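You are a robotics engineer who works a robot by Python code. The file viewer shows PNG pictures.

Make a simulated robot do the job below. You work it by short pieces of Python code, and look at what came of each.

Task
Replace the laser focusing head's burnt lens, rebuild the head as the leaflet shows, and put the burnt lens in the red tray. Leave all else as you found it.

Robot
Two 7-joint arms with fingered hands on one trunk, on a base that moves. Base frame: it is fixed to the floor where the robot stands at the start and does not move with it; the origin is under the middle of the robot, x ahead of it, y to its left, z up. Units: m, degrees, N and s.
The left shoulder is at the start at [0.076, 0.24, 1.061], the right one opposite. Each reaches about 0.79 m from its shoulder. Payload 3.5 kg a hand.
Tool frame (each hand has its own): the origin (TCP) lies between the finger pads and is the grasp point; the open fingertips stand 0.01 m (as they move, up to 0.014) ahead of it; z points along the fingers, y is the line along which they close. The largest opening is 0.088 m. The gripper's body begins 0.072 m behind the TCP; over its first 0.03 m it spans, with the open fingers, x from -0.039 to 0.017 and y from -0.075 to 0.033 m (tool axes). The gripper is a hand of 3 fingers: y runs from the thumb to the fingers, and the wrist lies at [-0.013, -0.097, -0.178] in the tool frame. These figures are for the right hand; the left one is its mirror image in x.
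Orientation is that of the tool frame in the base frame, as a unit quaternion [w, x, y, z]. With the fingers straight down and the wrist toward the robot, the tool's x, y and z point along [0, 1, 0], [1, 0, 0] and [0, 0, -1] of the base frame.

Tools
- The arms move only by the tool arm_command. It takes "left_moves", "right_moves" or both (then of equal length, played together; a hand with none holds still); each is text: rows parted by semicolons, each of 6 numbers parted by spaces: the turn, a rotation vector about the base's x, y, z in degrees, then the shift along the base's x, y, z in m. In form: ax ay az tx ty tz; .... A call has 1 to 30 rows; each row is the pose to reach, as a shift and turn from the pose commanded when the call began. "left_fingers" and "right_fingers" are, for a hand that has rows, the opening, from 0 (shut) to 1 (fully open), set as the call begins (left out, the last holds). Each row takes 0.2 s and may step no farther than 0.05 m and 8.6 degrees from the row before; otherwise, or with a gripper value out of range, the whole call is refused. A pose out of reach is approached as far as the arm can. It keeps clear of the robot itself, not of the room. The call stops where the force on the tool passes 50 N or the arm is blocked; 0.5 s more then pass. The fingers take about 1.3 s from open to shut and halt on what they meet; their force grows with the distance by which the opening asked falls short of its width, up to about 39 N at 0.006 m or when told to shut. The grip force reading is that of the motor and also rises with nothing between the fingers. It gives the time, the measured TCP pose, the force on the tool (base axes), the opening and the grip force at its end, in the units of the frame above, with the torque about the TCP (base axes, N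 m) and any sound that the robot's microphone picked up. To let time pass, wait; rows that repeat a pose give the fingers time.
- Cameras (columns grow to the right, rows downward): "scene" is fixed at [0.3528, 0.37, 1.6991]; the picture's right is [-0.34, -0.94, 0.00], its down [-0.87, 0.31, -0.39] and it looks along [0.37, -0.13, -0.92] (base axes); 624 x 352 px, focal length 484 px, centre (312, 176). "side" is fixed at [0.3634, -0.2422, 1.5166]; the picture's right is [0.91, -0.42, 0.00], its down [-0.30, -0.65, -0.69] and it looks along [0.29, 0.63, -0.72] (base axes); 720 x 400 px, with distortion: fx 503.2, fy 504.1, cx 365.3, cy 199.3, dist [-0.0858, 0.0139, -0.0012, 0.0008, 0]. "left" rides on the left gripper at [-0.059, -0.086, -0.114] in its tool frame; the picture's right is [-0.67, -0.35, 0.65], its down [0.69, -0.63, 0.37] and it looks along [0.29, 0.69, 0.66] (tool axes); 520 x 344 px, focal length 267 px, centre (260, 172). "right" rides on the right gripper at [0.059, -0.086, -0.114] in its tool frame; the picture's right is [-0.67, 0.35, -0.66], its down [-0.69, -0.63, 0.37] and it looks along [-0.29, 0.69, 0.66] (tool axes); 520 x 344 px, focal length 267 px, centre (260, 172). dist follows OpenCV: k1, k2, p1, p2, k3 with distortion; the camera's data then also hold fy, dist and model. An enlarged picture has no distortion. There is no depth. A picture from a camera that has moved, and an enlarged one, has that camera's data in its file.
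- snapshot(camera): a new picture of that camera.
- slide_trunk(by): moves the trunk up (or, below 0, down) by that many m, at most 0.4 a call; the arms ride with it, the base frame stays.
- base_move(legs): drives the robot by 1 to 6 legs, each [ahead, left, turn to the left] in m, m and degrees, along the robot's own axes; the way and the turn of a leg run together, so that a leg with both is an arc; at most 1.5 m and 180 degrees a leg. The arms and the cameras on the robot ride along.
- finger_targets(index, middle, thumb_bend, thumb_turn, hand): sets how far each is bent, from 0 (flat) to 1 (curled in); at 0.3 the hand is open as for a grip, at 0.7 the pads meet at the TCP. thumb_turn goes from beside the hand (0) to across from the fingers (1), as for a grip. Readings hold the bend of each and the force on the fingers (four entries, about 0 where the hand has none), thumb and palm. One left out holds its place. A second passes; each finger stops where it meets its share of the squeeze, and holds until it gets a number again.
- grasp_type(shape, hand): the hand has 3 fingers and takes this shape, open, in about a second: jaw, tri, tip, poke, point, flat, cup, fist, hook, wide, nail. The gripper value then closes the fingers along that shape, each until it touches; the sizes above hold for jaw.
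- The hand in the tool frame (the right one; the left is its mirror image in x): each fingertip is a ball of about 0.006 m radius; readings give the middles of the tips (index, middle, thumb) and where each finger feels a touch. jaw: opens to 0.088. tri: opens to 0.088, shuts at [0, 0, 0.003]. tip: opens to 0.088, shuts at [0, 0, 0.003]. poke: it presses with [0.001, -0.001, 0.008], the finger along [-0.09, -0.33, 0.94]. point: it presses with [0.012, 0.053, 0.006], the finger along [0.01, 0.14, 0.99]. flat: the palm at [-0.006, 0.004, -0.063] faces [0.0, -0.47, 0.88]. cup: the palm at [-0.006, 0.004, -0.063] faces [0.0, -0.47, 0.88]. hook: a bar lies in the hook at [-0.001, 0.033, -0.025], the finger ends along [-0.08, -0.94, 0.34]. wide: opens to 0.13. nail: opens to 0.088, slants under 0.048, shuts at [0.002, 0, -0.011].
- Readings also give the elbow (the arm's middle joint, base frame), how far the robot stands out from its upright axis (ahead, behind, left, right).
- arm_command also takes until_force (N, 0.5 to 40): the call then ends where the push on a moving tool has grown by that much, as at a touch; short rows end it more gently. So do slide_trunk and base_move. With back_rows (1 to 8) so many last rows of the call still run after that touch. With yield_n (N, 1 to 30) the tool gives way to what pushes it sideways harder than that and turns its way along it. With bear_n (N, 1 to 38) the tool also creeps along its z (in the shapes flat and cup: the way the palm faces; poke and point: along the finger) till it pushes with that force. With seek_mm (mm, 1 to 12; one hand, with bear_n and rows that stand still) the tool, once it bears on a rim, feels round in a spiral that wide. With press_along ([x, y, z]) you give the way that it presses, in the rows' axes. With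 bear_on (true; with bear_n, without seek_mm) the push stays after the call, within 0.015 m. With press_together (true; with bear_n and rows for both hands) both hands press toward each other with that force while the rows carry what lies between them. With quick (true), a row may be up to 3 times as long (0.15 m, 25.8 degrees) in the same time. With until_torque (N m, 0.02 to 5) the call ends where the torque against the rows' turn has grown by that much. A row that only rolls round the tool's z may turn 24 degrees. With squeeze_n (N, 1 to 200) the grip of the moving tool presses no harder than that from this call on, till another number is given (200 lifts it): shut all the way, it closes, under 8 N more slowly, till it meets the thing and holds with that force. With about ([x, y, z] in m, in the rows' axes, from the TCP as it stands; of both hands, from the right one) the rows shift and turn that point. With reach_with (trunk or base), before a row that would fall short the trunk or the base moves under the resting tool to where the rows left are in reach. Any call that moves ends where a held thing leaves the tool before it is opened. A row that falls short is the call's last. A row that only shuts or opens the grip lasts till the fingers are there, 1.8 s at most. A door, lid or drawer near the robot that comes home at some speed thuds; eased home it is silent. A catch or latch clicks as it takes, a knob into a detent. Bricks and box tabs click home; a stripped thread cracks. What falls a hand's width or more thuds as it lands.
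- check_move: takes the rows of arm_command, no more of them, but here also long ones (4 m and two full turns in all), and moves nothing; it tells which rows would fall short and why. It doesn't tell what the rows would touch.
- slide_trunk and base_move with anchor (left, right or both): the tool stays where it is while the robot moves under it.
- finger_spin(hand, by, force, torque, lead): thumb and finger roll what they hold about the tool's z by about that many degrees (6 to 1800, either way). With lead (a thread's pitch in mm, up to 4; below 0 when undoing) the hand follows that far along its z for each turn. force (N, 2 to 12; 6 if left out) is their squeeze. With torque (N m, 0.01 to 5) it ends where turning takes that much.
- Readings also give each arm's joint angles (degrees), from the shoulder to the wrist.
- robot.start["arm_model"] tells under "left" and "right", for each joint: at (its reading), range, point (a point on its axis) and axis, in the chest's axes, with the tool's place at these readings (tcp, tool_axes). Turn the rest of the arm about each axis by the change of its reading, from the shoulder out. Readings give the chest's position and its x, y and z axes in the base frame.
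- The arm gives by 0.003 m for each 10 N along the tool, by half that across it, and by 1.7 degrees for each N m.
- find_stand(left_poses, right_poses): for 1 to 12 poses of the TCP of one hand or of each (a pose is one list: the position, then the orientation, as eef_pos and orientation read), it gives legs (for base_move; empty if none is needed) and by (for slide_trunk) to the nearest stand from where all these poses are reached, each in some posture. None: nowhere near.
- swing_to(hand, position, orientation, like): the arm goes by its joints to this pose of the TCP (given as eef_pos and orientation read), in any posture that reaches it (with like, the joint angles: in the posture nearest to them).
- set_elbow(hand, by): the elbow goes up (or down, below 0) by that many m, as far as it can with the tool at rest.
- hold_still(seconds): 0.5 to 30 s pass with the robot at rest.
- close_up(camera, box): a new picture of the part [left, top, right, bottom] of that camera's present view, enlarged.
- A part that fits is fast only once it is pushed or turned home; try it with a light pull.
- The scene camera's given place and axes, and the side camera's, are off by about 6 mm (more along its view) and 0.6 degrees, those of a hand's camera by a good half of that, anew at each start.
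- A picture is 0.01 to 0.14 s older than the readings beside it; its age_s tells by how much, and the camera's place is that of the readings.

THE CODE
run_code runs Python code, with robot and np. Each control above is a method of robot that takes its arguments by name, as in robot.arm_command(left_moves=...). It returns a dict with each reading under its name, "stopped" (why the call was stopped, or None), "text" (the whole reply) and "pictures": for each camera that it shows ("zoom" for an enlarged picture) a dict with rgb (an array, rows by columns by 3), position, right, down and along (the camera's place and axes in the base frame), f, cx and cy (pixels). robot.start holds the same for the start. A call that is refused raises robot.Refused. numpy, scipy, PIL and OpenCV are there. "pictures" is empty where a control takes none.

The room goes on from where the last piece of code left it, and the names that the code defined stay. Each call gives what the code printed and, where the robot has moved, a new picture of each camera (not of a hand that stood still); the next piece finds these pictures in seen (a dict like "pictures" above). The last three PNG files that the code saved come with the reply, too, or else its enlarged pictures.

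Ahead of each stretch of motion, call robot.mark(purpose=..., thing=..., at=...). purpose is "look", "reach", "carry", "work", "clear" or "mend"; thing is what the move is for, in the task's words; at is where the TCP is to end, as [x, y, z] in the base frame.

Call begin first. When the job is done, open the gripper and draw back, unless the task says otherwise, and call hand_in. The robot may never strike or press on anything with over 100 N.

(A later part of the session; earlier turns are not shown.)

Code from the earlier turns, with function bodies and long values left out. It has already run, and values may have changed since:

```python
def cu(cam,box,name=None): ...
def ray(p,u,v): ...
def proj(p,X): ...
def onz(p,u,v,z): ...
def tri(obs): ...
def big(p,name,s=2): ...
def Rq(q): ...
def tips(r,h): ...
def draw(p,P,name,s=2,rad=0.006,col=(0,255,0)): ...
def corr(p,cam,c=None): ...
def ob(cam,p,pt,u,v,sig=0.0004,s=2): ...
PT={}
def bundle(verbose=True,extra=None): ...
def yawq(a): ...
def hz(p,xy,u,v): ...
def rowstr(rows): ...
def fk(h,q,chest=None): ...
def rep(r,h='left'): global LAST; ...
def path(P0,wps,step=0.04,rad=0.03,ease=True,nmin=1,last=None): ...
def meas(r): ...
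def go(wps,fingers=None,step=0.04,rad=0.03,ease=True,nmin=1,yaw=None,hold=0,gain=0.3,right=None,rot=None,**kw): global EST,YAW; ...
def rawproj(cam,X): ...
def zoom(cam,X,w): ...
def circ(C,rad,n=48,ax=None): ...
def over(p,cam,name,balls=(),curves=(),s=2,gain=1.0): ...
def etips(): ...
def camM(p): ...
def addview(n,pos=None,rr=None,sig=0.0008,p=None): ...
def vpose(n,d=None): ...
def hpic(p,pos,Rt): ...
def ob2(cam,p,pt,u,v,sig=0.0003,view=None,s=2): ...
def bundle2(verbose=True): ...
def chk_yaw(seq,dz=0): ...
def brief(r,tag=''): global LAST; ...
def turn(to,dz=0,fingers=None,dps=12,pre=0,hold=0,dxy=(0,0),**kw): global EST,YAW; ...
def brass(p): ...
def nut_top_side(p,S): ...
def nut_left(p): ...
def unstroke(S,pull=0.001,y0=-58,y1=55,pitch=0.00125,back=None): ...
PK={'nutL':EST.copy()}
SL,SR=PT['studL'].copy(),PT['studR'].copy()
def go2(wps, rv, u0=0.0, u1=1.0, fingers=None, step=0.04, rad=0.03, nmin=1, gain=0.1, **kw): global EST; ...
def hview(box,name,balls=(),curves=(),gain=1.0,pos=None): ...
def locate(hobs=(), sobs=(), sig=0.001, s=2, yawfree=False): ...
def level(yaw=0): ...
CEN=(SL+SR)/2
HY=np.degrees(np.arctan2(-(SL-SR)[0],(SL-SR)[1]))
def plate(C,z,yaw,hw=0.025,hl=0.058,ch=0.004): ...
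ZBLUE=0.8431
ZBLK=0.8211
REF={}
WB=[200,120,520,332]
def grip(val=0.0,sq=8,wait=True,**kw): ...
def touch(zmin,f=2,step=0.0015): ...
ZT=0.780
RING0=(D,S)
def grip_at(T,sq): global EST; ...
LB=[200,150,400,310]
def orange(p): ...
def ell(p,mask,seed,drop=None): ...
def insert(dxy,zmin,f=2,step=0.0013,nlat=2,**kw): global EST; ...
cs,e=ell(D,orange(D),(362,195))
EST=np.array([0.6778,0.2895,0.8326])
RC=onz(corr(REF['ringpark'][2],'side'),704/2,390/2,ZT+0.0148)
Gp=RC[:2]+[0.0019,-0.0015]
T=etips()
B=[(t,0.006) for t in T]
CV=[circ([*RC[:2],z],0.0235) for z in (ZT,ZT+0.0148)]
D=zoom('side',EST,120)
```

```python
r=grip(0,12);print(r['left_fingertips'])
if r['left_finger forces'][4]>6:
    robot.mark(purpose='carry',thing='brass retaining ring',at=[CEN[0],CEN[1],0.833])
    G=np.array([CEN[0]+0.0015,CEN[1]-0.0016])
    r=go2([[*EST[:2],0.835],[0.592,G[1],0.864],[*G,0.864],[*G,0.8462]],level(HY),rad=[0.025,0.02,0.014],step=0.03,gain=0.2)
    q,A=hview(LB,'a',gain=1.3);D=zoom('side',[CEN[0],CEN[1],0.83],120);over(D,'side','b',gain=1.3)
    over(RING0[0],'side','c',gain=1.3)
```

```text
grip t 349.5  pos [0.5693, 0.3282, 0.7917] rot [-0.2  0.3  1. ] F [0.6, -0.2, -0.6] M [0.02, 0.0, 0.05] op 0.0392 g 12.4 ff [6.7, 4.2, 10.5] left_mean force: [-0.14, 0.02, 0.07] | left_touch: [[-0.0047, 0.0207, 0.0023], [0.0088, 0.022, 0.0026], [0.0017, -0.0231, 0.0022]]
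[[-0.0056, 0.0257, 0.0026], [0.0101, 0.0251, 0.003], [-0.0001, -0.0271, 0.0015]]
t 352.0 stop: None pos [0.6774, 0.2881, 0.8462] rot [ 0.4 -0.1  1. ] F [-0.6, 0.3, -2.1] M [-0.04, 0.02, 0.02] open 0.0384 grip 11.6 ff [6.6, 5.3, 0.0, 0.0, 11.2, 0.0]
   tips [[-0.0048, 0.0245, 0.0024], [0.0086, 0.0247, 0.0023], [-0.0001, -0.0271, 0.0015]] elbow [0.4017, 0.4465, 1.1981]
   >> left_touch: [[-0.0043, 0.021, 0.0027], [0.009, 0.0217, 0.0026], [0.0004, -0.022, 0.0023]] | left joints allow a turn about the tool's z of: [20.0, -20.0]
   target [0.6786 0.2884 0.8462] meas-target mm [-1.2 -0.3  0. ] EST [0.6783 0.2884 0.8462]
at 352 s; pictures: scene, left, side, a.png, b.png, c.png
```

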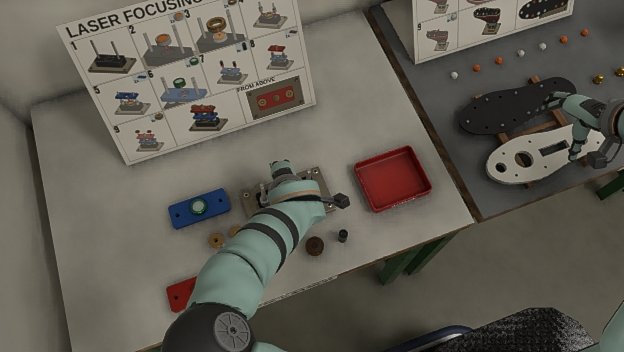

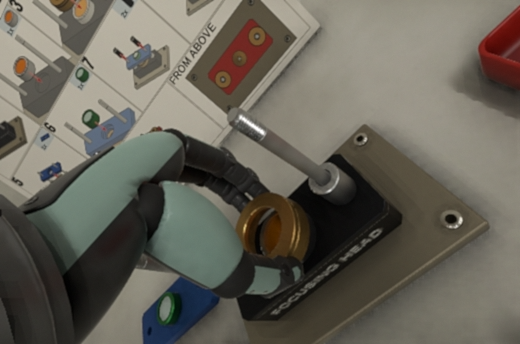

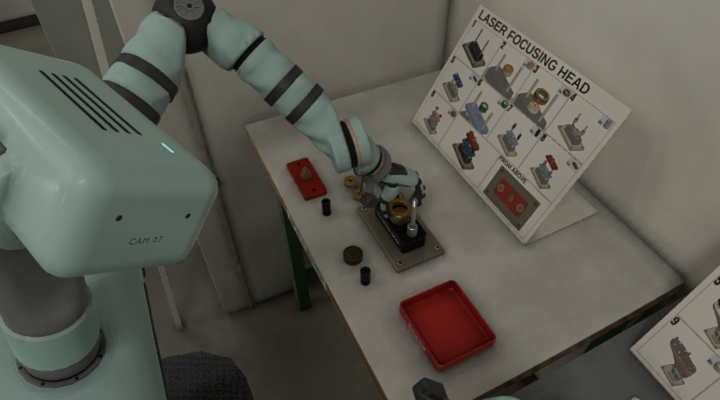

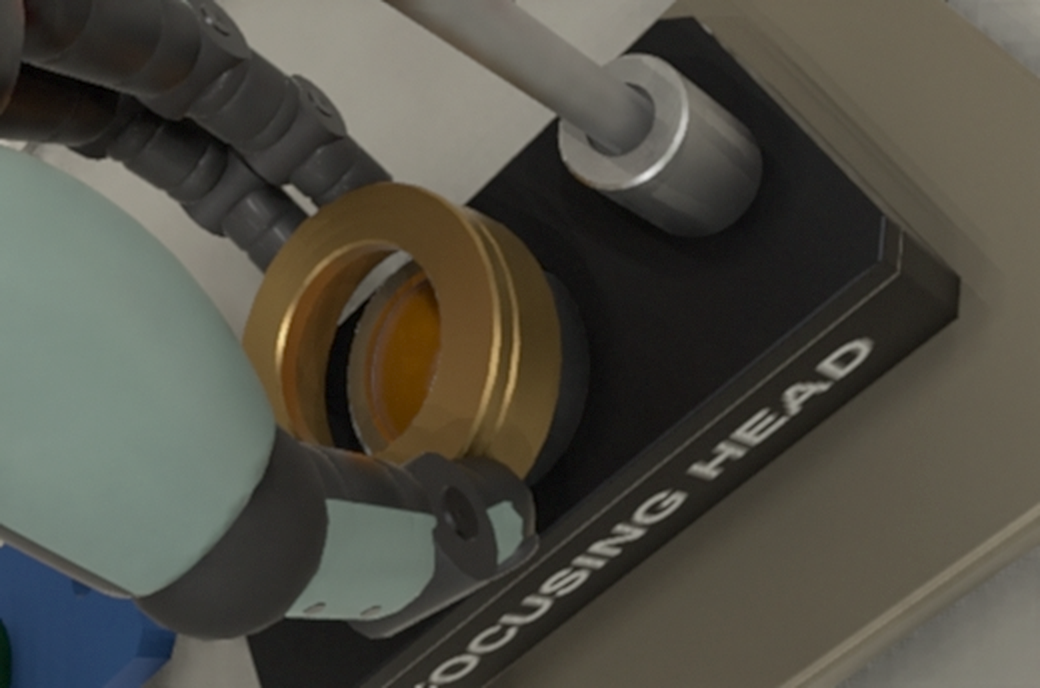

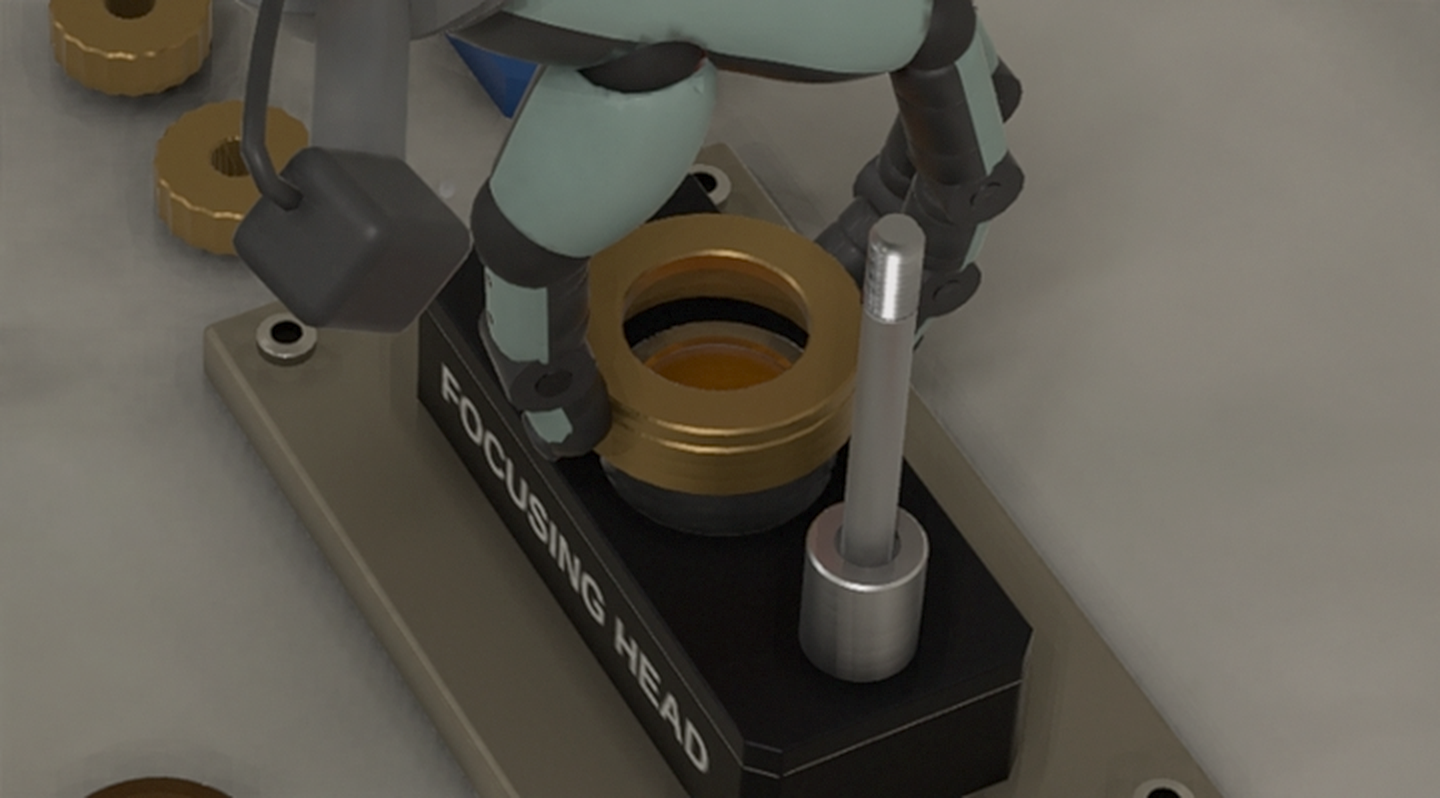

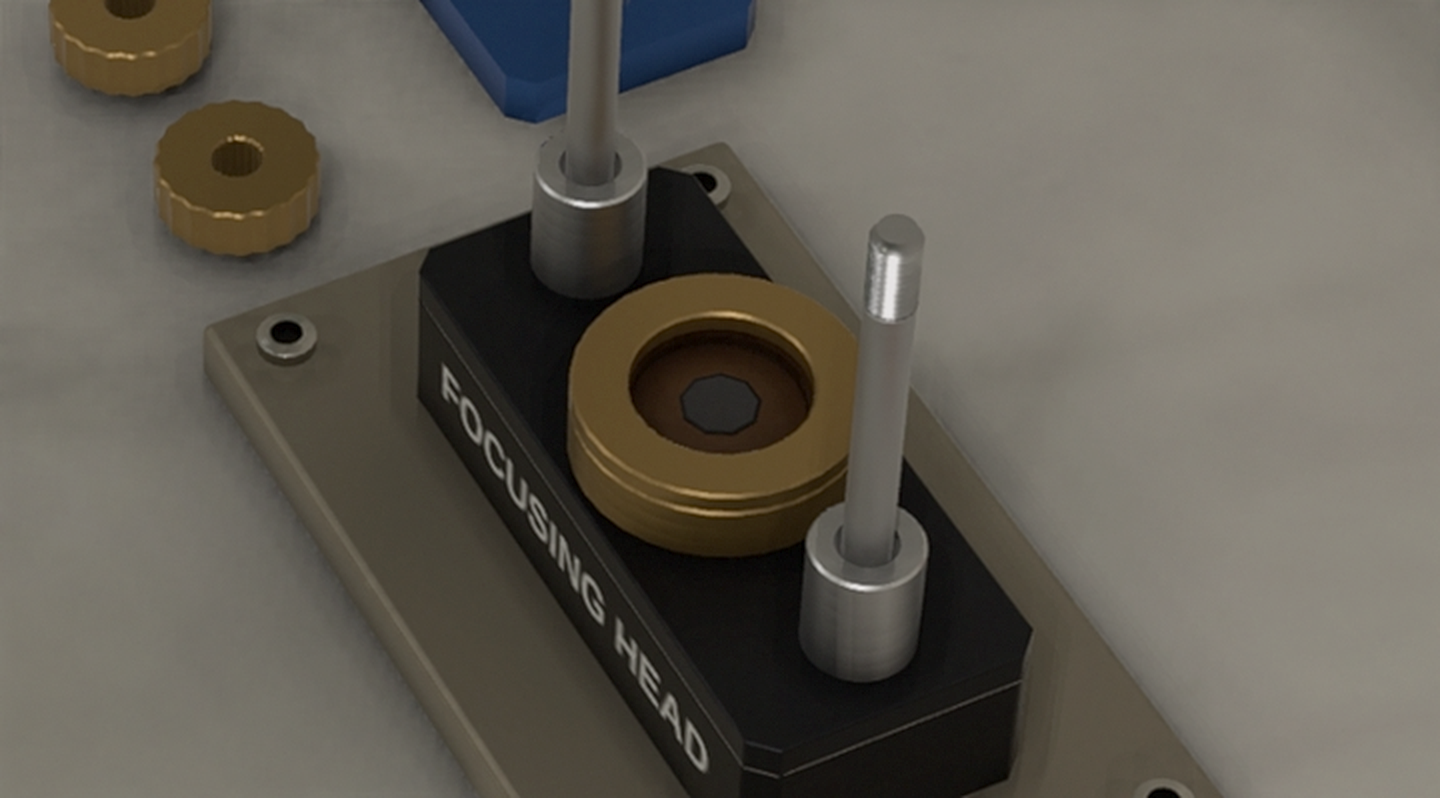

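```python
dq=corr(D,'side');ref=onz(corr(RING0[0],'side'),722/2,383/2,0.8355)
for dz in (0.0125,0.0132,0.014): print(dz,(onz(dq,717/2,320/2,0.8355+dz)-ref)[:2]*1000,(onz(q,362/2,350/2,0.8355+dz)-CEN)[:2]*1000)
print('ref vs centre',(ref-CEN)[:2]*1000)
off=(onz(dq,717/2,320/2,0.8487)-CEN)[:2];print(off*1000)
r=insert(tuple(-off*0.95+np.array([-0.0001,0])),0.829,f=2.5)
D=zoom('side',[CEN[0],CEN[1],0.83],120);over(D,'side','b',gain=1.3);q,A=hview(LB,'a',gain=1.3)
```

```text
0.0125 [-0.4317  2.0368] [-0.2214  1.5362]
0.0132 [-0.7639  1.4722] [-0.7323  1.1171]
0.014 [-1.1435  0.8269] [-1.3161  0.6382]
ref vs centre [-0.125  -0.0778]
[-0.8889  1.3944]
t 354.8 stop: stopped in row 12 (left hand): the force on the tool changed by as much as was asked; the commanded pose now lies on the row's line, as far along as the tool got pos [0.6802, 0.2868, 0.8349] rot [ 0.4 -0.1  1. ] F [-0.6, -0.4, -0.2] M [0.01, -0.01, 0.02] open 0.0385 grip 11.9 ff [6.9, 5.4, 0.1, 0.0, 12.0, 0.1]
   tips [[-0.0048, 0.0245, 0.0024], [0.0086, 0.0247, 0.0023], [-0.0001, -0.0271, 0.0015]] elbow [0.4083, 0.4471, 1.1888]
   >> left_touch: [[-0.0037, 0.0206, 0.003], [0.0087, 0.0207, 0.003], [0.0012, -0.0227, 0.0027]] | left joints allow a turn about the tool's z of: [20.0, -10.0] | stopped in row 12 (left hand): the force on the tool changed by as much as was asked; the commanded pose now lies on the row's line, as far along as the tool got
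   EST [0.6791 0.287  0.8349]
at 355 s; pictures: scene, left, side, b.png, a.png
```

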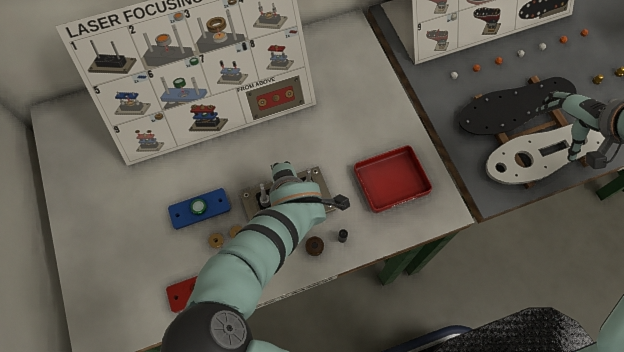

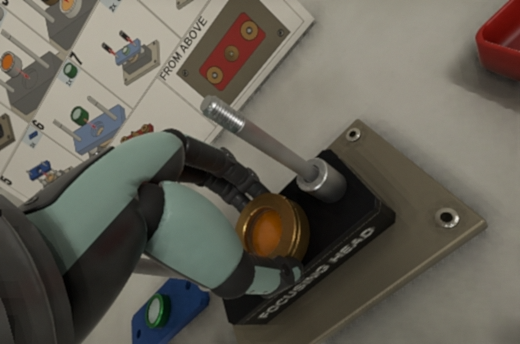

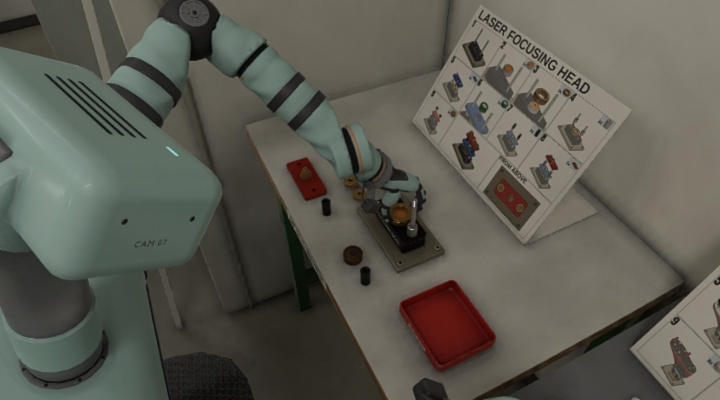

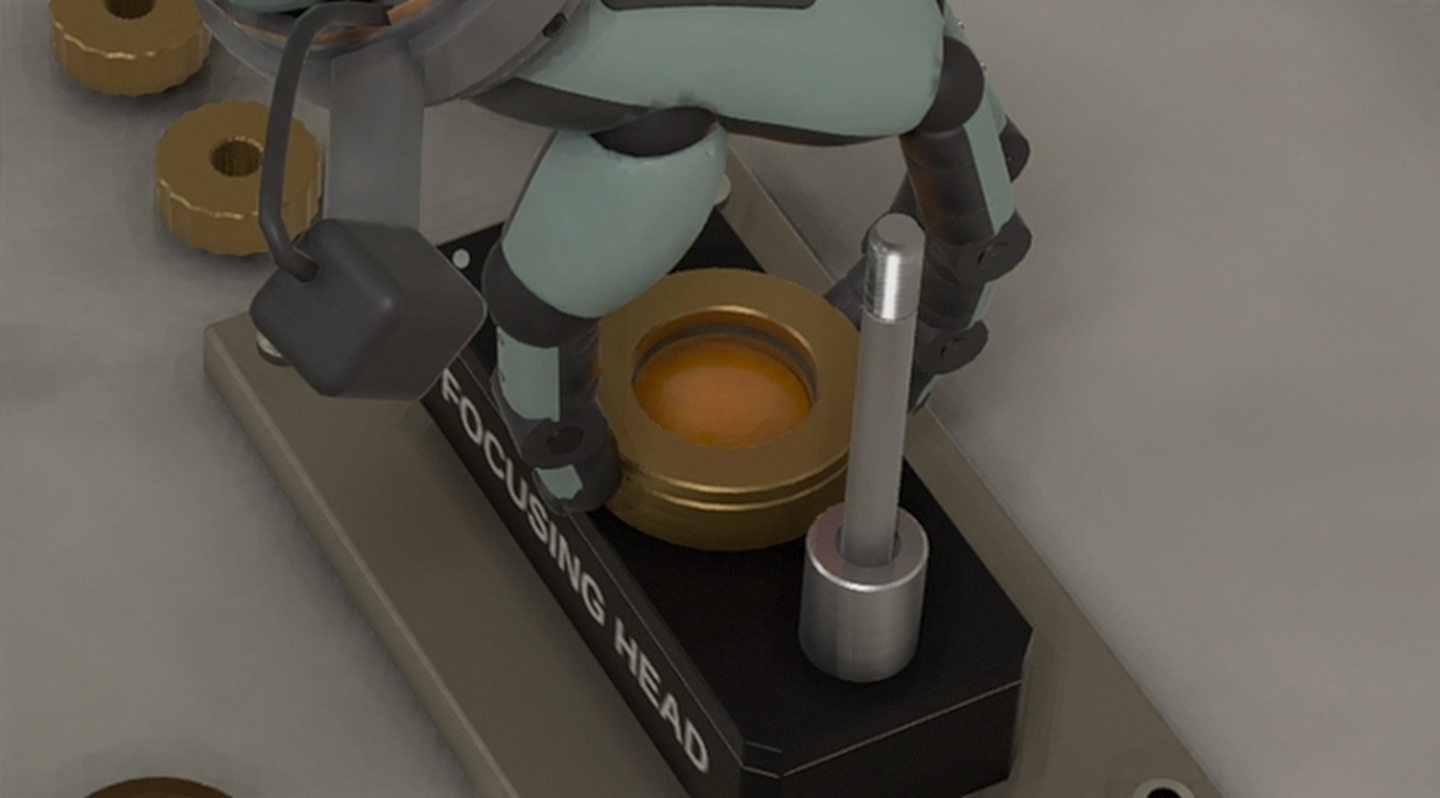

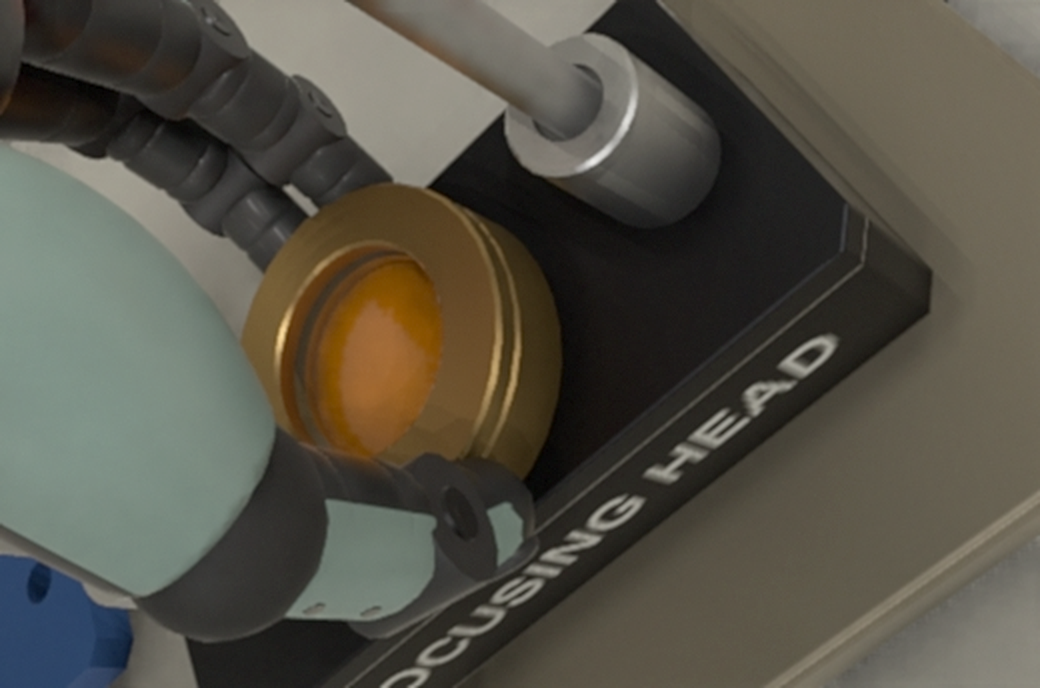

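```python
robot.mark(purpose='clear',thing='brass retaining ring',at=[*EST[:2],0.87])
r=grip(0.69,12)
D=zoom('side',[CEN[0],CEN[1],0.83],120)
CV=[circ([*ref[:2],0.8355],0.0142),circ([*ref[:2],0.8219],0.0235)]
over(D,'side','a',curves=CV,gain=1.3);over(RING0[0],'side','b',curves=CV,gain=1.3)
PB=np.array([0.7225,0.461,0.79])
Db_=zoom('side',PB,130);Sb_=zoom('scene',PB,104)
over(Sb_,'scene','c',curves=[plate(PB,ZT+0.01,HY)],gain=1.3)
```

```text
grip t 356.2  pos [0.6784, 0.2862, 0.8339] rot [ 0.4 -0.1  1. ] F [0.0, 0.4, -0.1] M [-0.01, 0.01, 0.0] op 0.0609 g 0.1 ff [0.0, 0.1, 0.0] left_mean force: [-0.03, -0.15, 0.25]
at 356 s; pictures: scene, left, side, a.png, b.png, c.png
```

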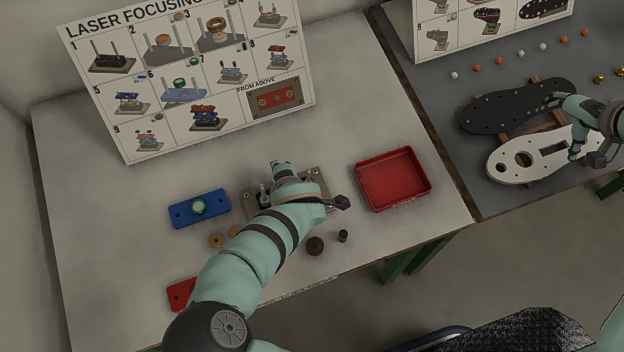

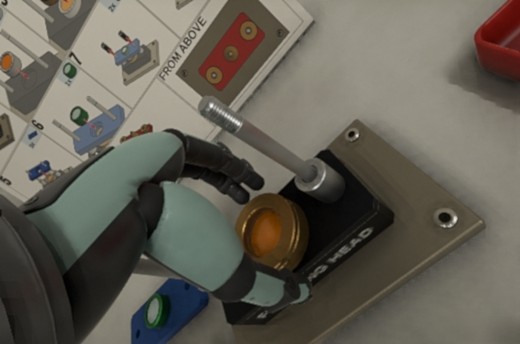

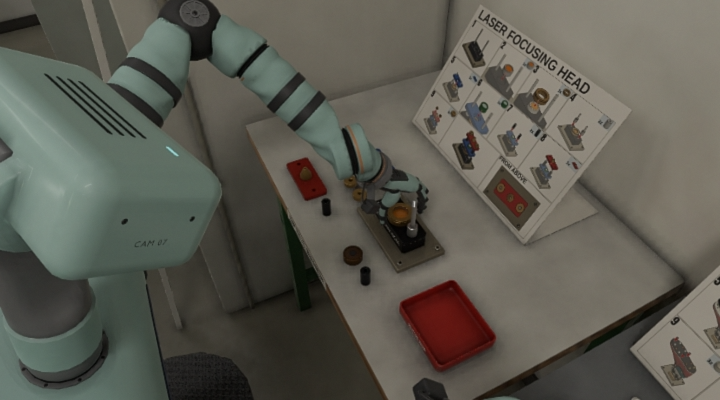

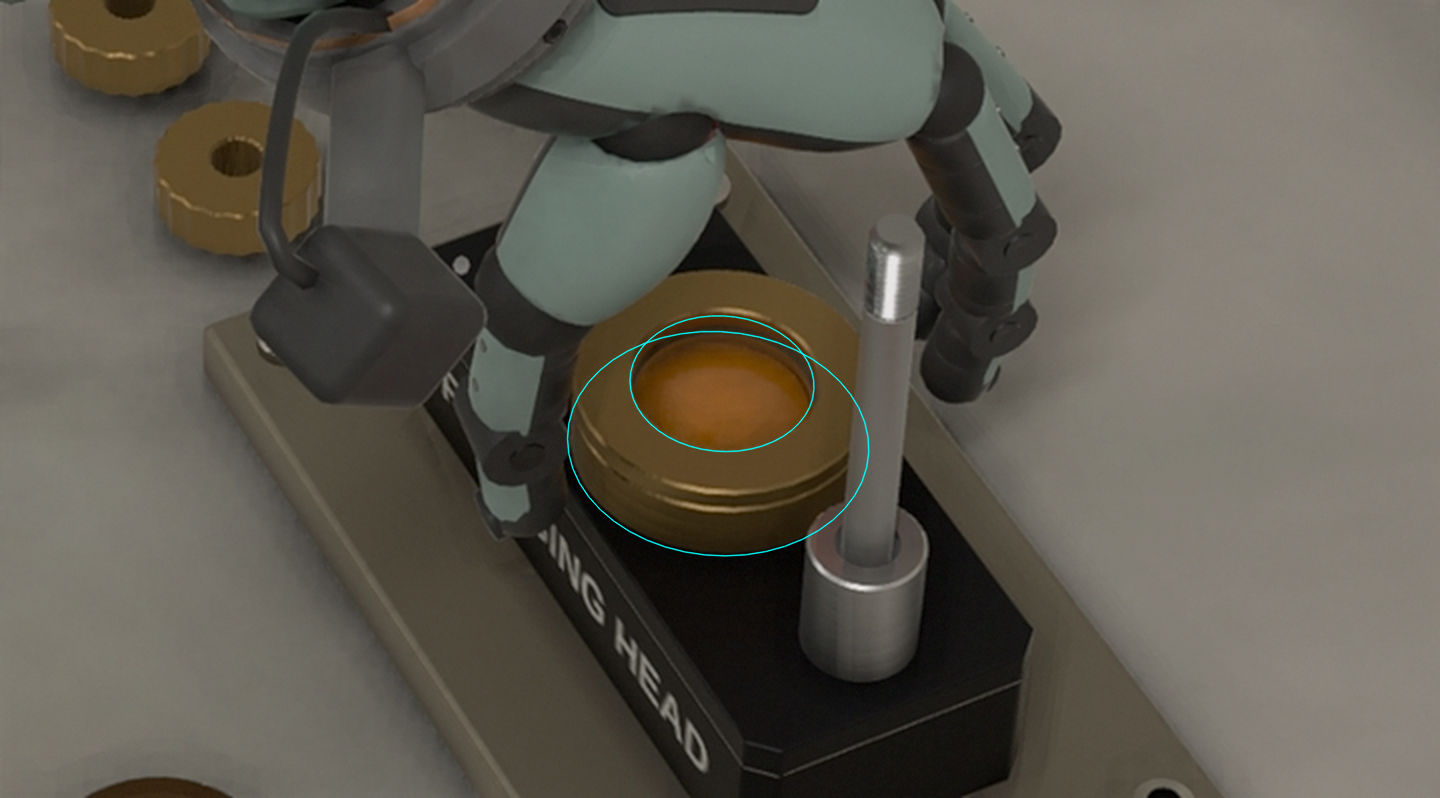

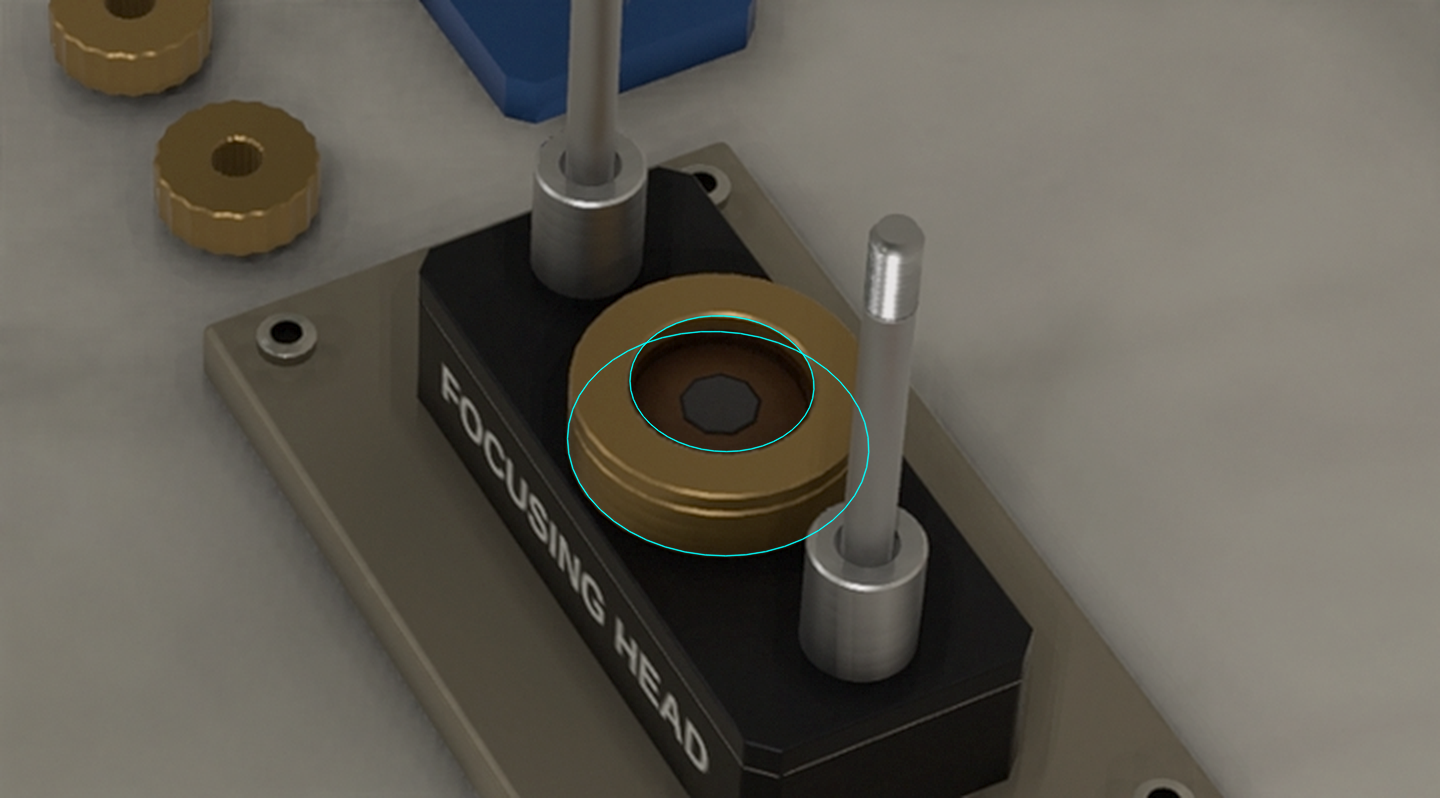

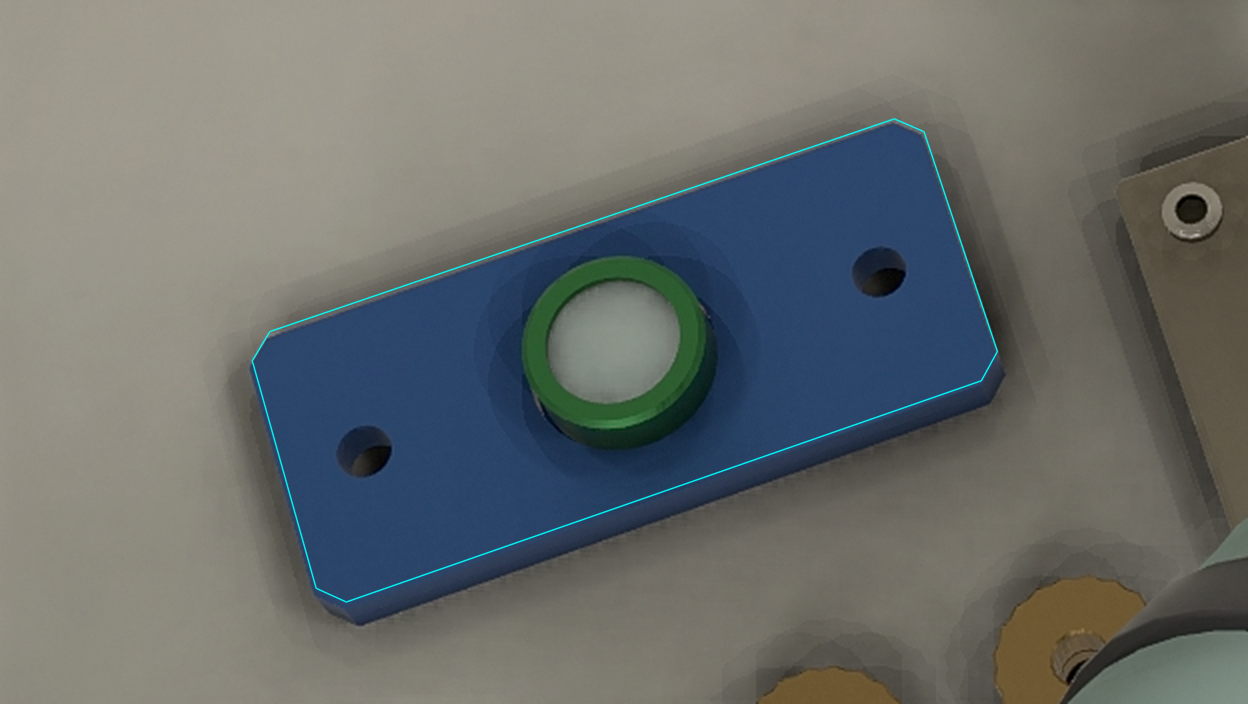

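```python
EST=np.array([0.679,0.2867,0.8338])
sq=corr(Sb_,'scene');h1=onz(sq,364/2,451/2,0.79);h2=onz(sq,879/2,271/2,0.79)
def cy(h1,h2): return (h1+h2)/2,np.degrees(np.arctan2(-(h1-h2)[0],(h1-h2)[1]))
BC,BY=cy(h1,h2);print(BC,BY,np.linalg.norm(h1-h2))
Gp=BC[:2]+[0.0016,-0.0002]
robot.mark(purpose='reach',thing='blue plate with the green window',at=[*Gp,0.7905])
r=go2([[*EST[:2],0.945],[0.70,0.40,0.945],[*Gp,0.89],[*Gp,0.7912]],level(BY),rad=[0.015,0.05,0.035],gain=0.2,fingers=0.72);YAW=BY
T=etips();B=[(t,0.006) for t in T];CV=[plate(BC,0.79,BY)]
q,A=hview(WB,'a',B,CV,gain=1.3)
D=zoom('side',[CEN[0],CEN[1],0.83],120);S=zoom('scene',[CEN[0],CEN[1],0.83],104)
CV=[circ([*ref[:2],0.8355],0.0142),circ([*ref[:2],0.8219],0.0235)]
over(S,'scene','b',curves=CV,gain=1.3);over(RING0[1],'scene','c',curves=CV,gain=1.3);RING1=(D,S)
```

```text
[0.7219 0.4615 0.79  ] 1.4362812917798018 0.08841483510830585
t 359.7 stop: None pos [0.7234, 0.4619, 0.7901] rot [ 0.1 -0.1  1.3] F [-0.4, -0.1, 2.1] M [0.01, -0.06, -0.01] open 0.0622 grip 0.0 ff [0.1, 1.4, 0.0, 0.0, 0.0, 0.0]
   tips [[-0.0053, 0.0361, 0.0036], [0.0098, 0.0375, 0.0027], [0.0001, -0.0377, 0.0024]] elbow [0.4047, 0.4668, 1.1573]
   >> left_touch: [-, [0.0076, 0.0371, 0.0098], -] | left joints allow a turn about the tool's z of: [0.0, 0.0]
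   target [0.7235 0.4613 0.7912] meas-target mm [-0.1  0.6 -1.1] EST [0.7235 0.4614 0.791 ]
at 360 s; pictures: scene, left, side, a.png, b.png, c.png
```

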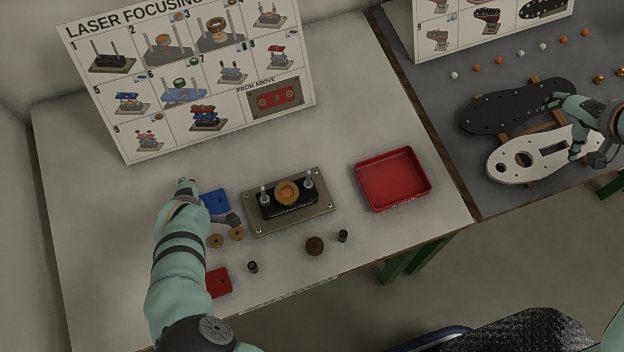

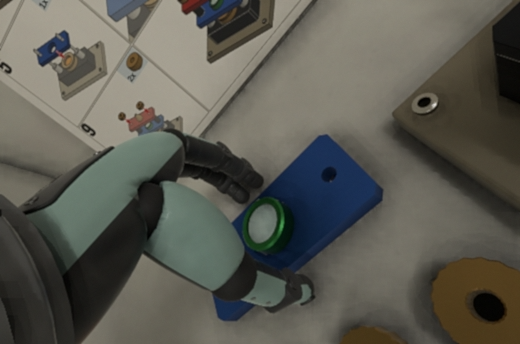

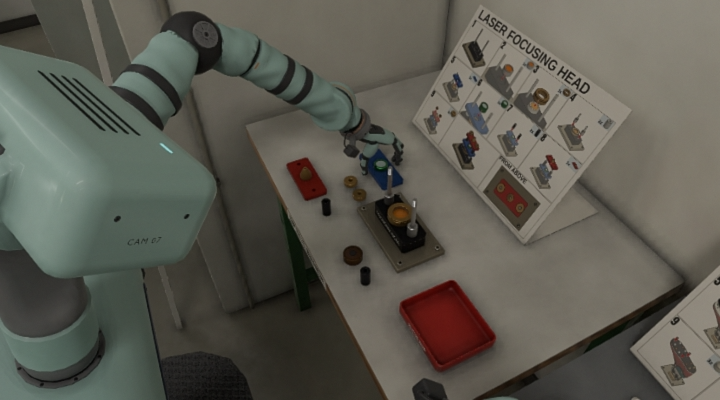

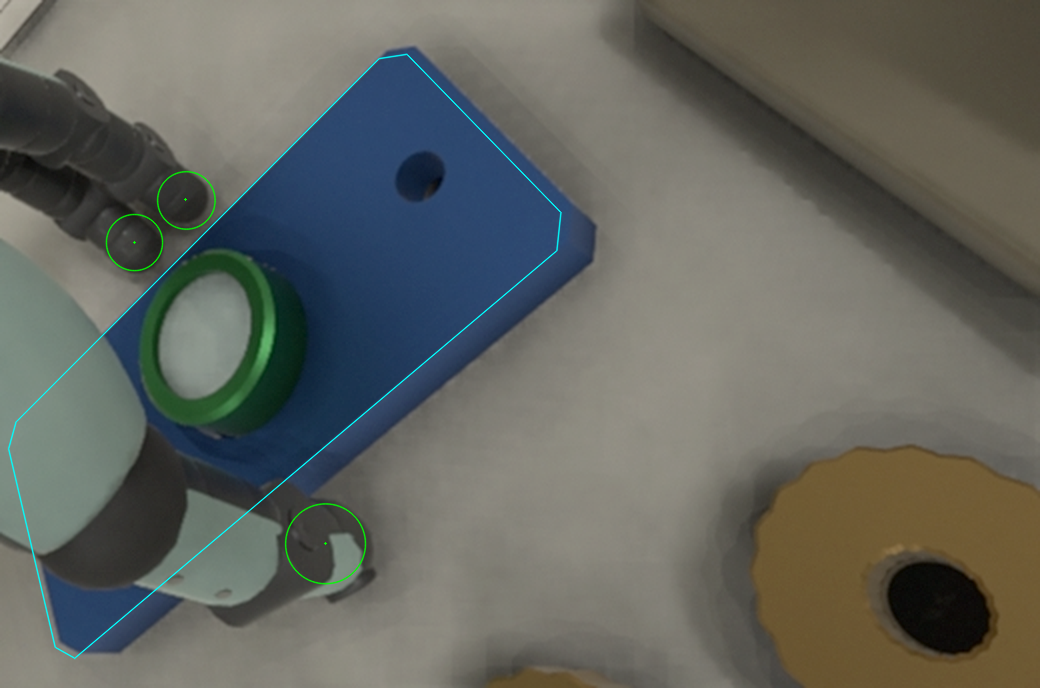

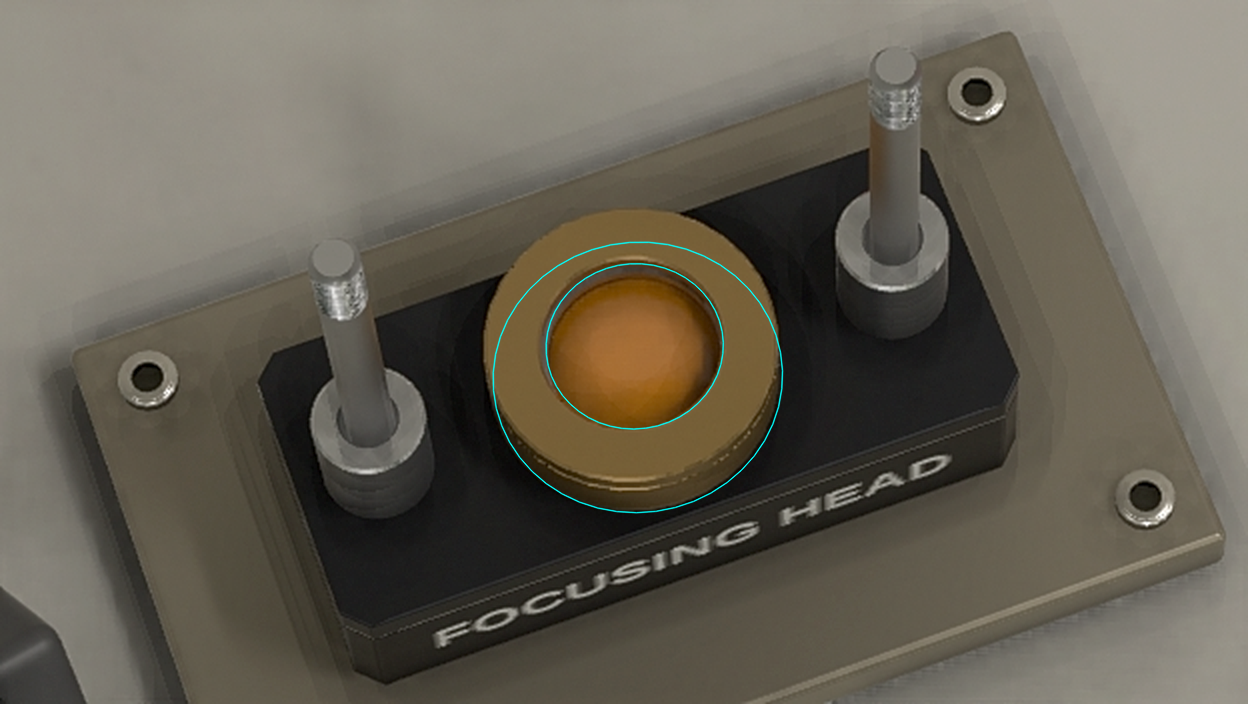

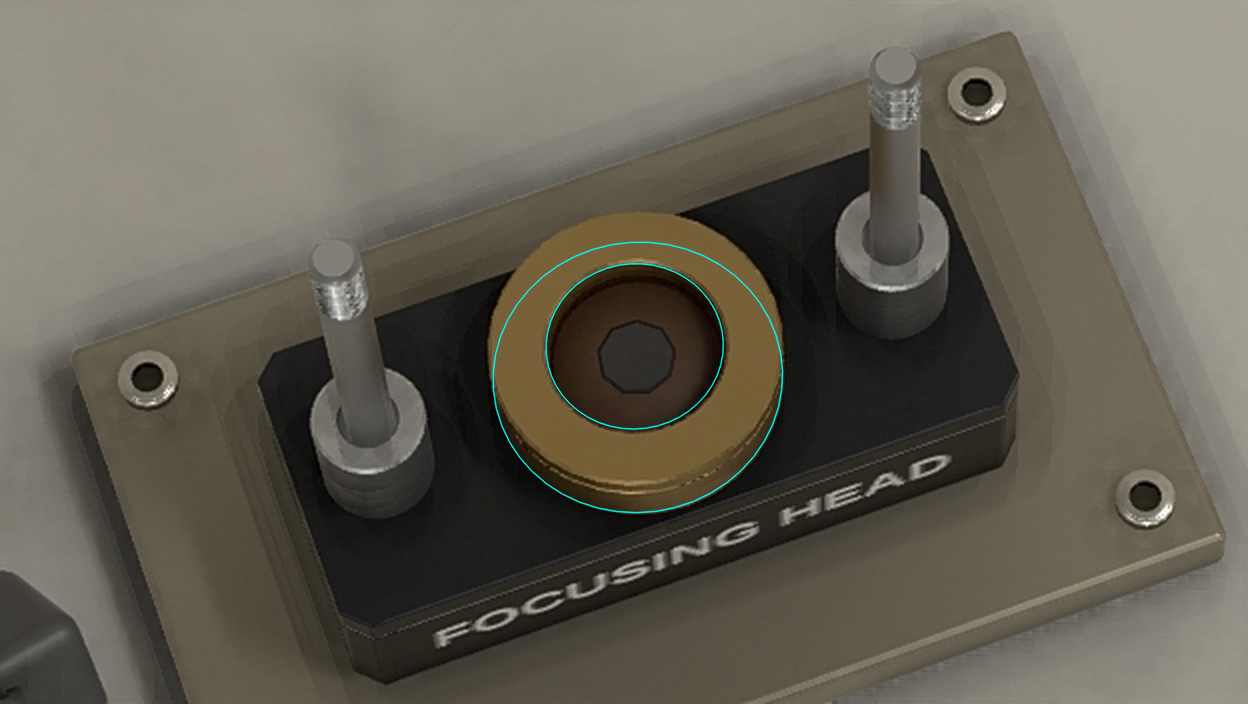

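```python
EST=EST+[0,0.001,-0.0008]
r=grip_at([EST[0],EST[1]-0.0018,EST[2]+0.0004],16);print(r['left_fingertips'])
A0=cu('left',WB);ZG=EST[2]
if r['left_finger forces'][4]>9:
    robot.mark(purpose='carry',thing='blue plate with the green window',at=[CEN[0],CEN[1],ZBLUE+0.0102])
    G=np.array([CEN[0]+0.0012,CEN[1]-0.0003])
    r=go2([[*EST[:2],0.95],[*G,0.95],[*G,0.9265]],level(HY),rad=[0.045,0.018],step=0.032,gain=0.25);YAW=HY
    B=[(SL,0.003),(SR,0.003),(PT['scrFR'],0.002),(PT['scrBR'],0.002)]
    CV=[plate(CEN,EST[2]-0.0004,HY)]+[circ([*s[:2],EST[2]-0.0004],0.0045) for s in (SL,SR)]
    q,A=hview(WB,'a',B,CV,gain=1.3);D=zoom('side',CEN,130);over(D,'side','b',B,CV,gain=1.3);over(A0,'left','c',gain=1.3)
```

```text
grip t 361.7  pos [0.7236, 0.461, 0.7912] rot [0.  0.  1.3] F [-0.4, 0.0, 0.2] M [0.01, -0.02, -0.03] op 0.0423 g 15.7 ff [10.0, 5.9, 15.7] left_mean force: [0.17, 0.02, 0.08] | left_touch: [[-0.0043, 0.0235, 0.0041], [0.0101, 0.0237, 0.0039], [0.0007, -0.0258, 0.002]]
[[-0.0035, 0.0266, 0.004], [0.0104, 0.0275, 0.0029], [0.0003, -0.0303, 0.002]]
t 365.7 stop: None pos [0.6773, 0.2898, 0.928] rot [-0.4  0.1  1.4] F [0.0, -0.1, -2.0] M [0.01, 0.0, -0.02] open 0.0419 grip 16.3 ff [9.9, 5.5, 0.0, 0.1, 15.1, 0.0]
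   tips [[-0.0052, 0.0271, 0.0035], [0.0092, 0.027, 0.0036], [0.0005, -0.0305, 0.003]] elbow [0.3687, 0.4559, 1.2286]
   >> left_touch: [[-0.0053, 0.0242, 0.0037], [0.0093, 0.0235, 0.0045], [0.0, -0.0261, 0.0032]] | left joints allow a turn about the tool's z of: [70.0, -40.0]
   target [0.6783 0.2897 0.9265] meas-target mm [-1.   0.1  1.5] EST [0.678  0.2897 0.9269]
at 366 s; pictures: scene, left, side, a.png, b.png, c.png
```

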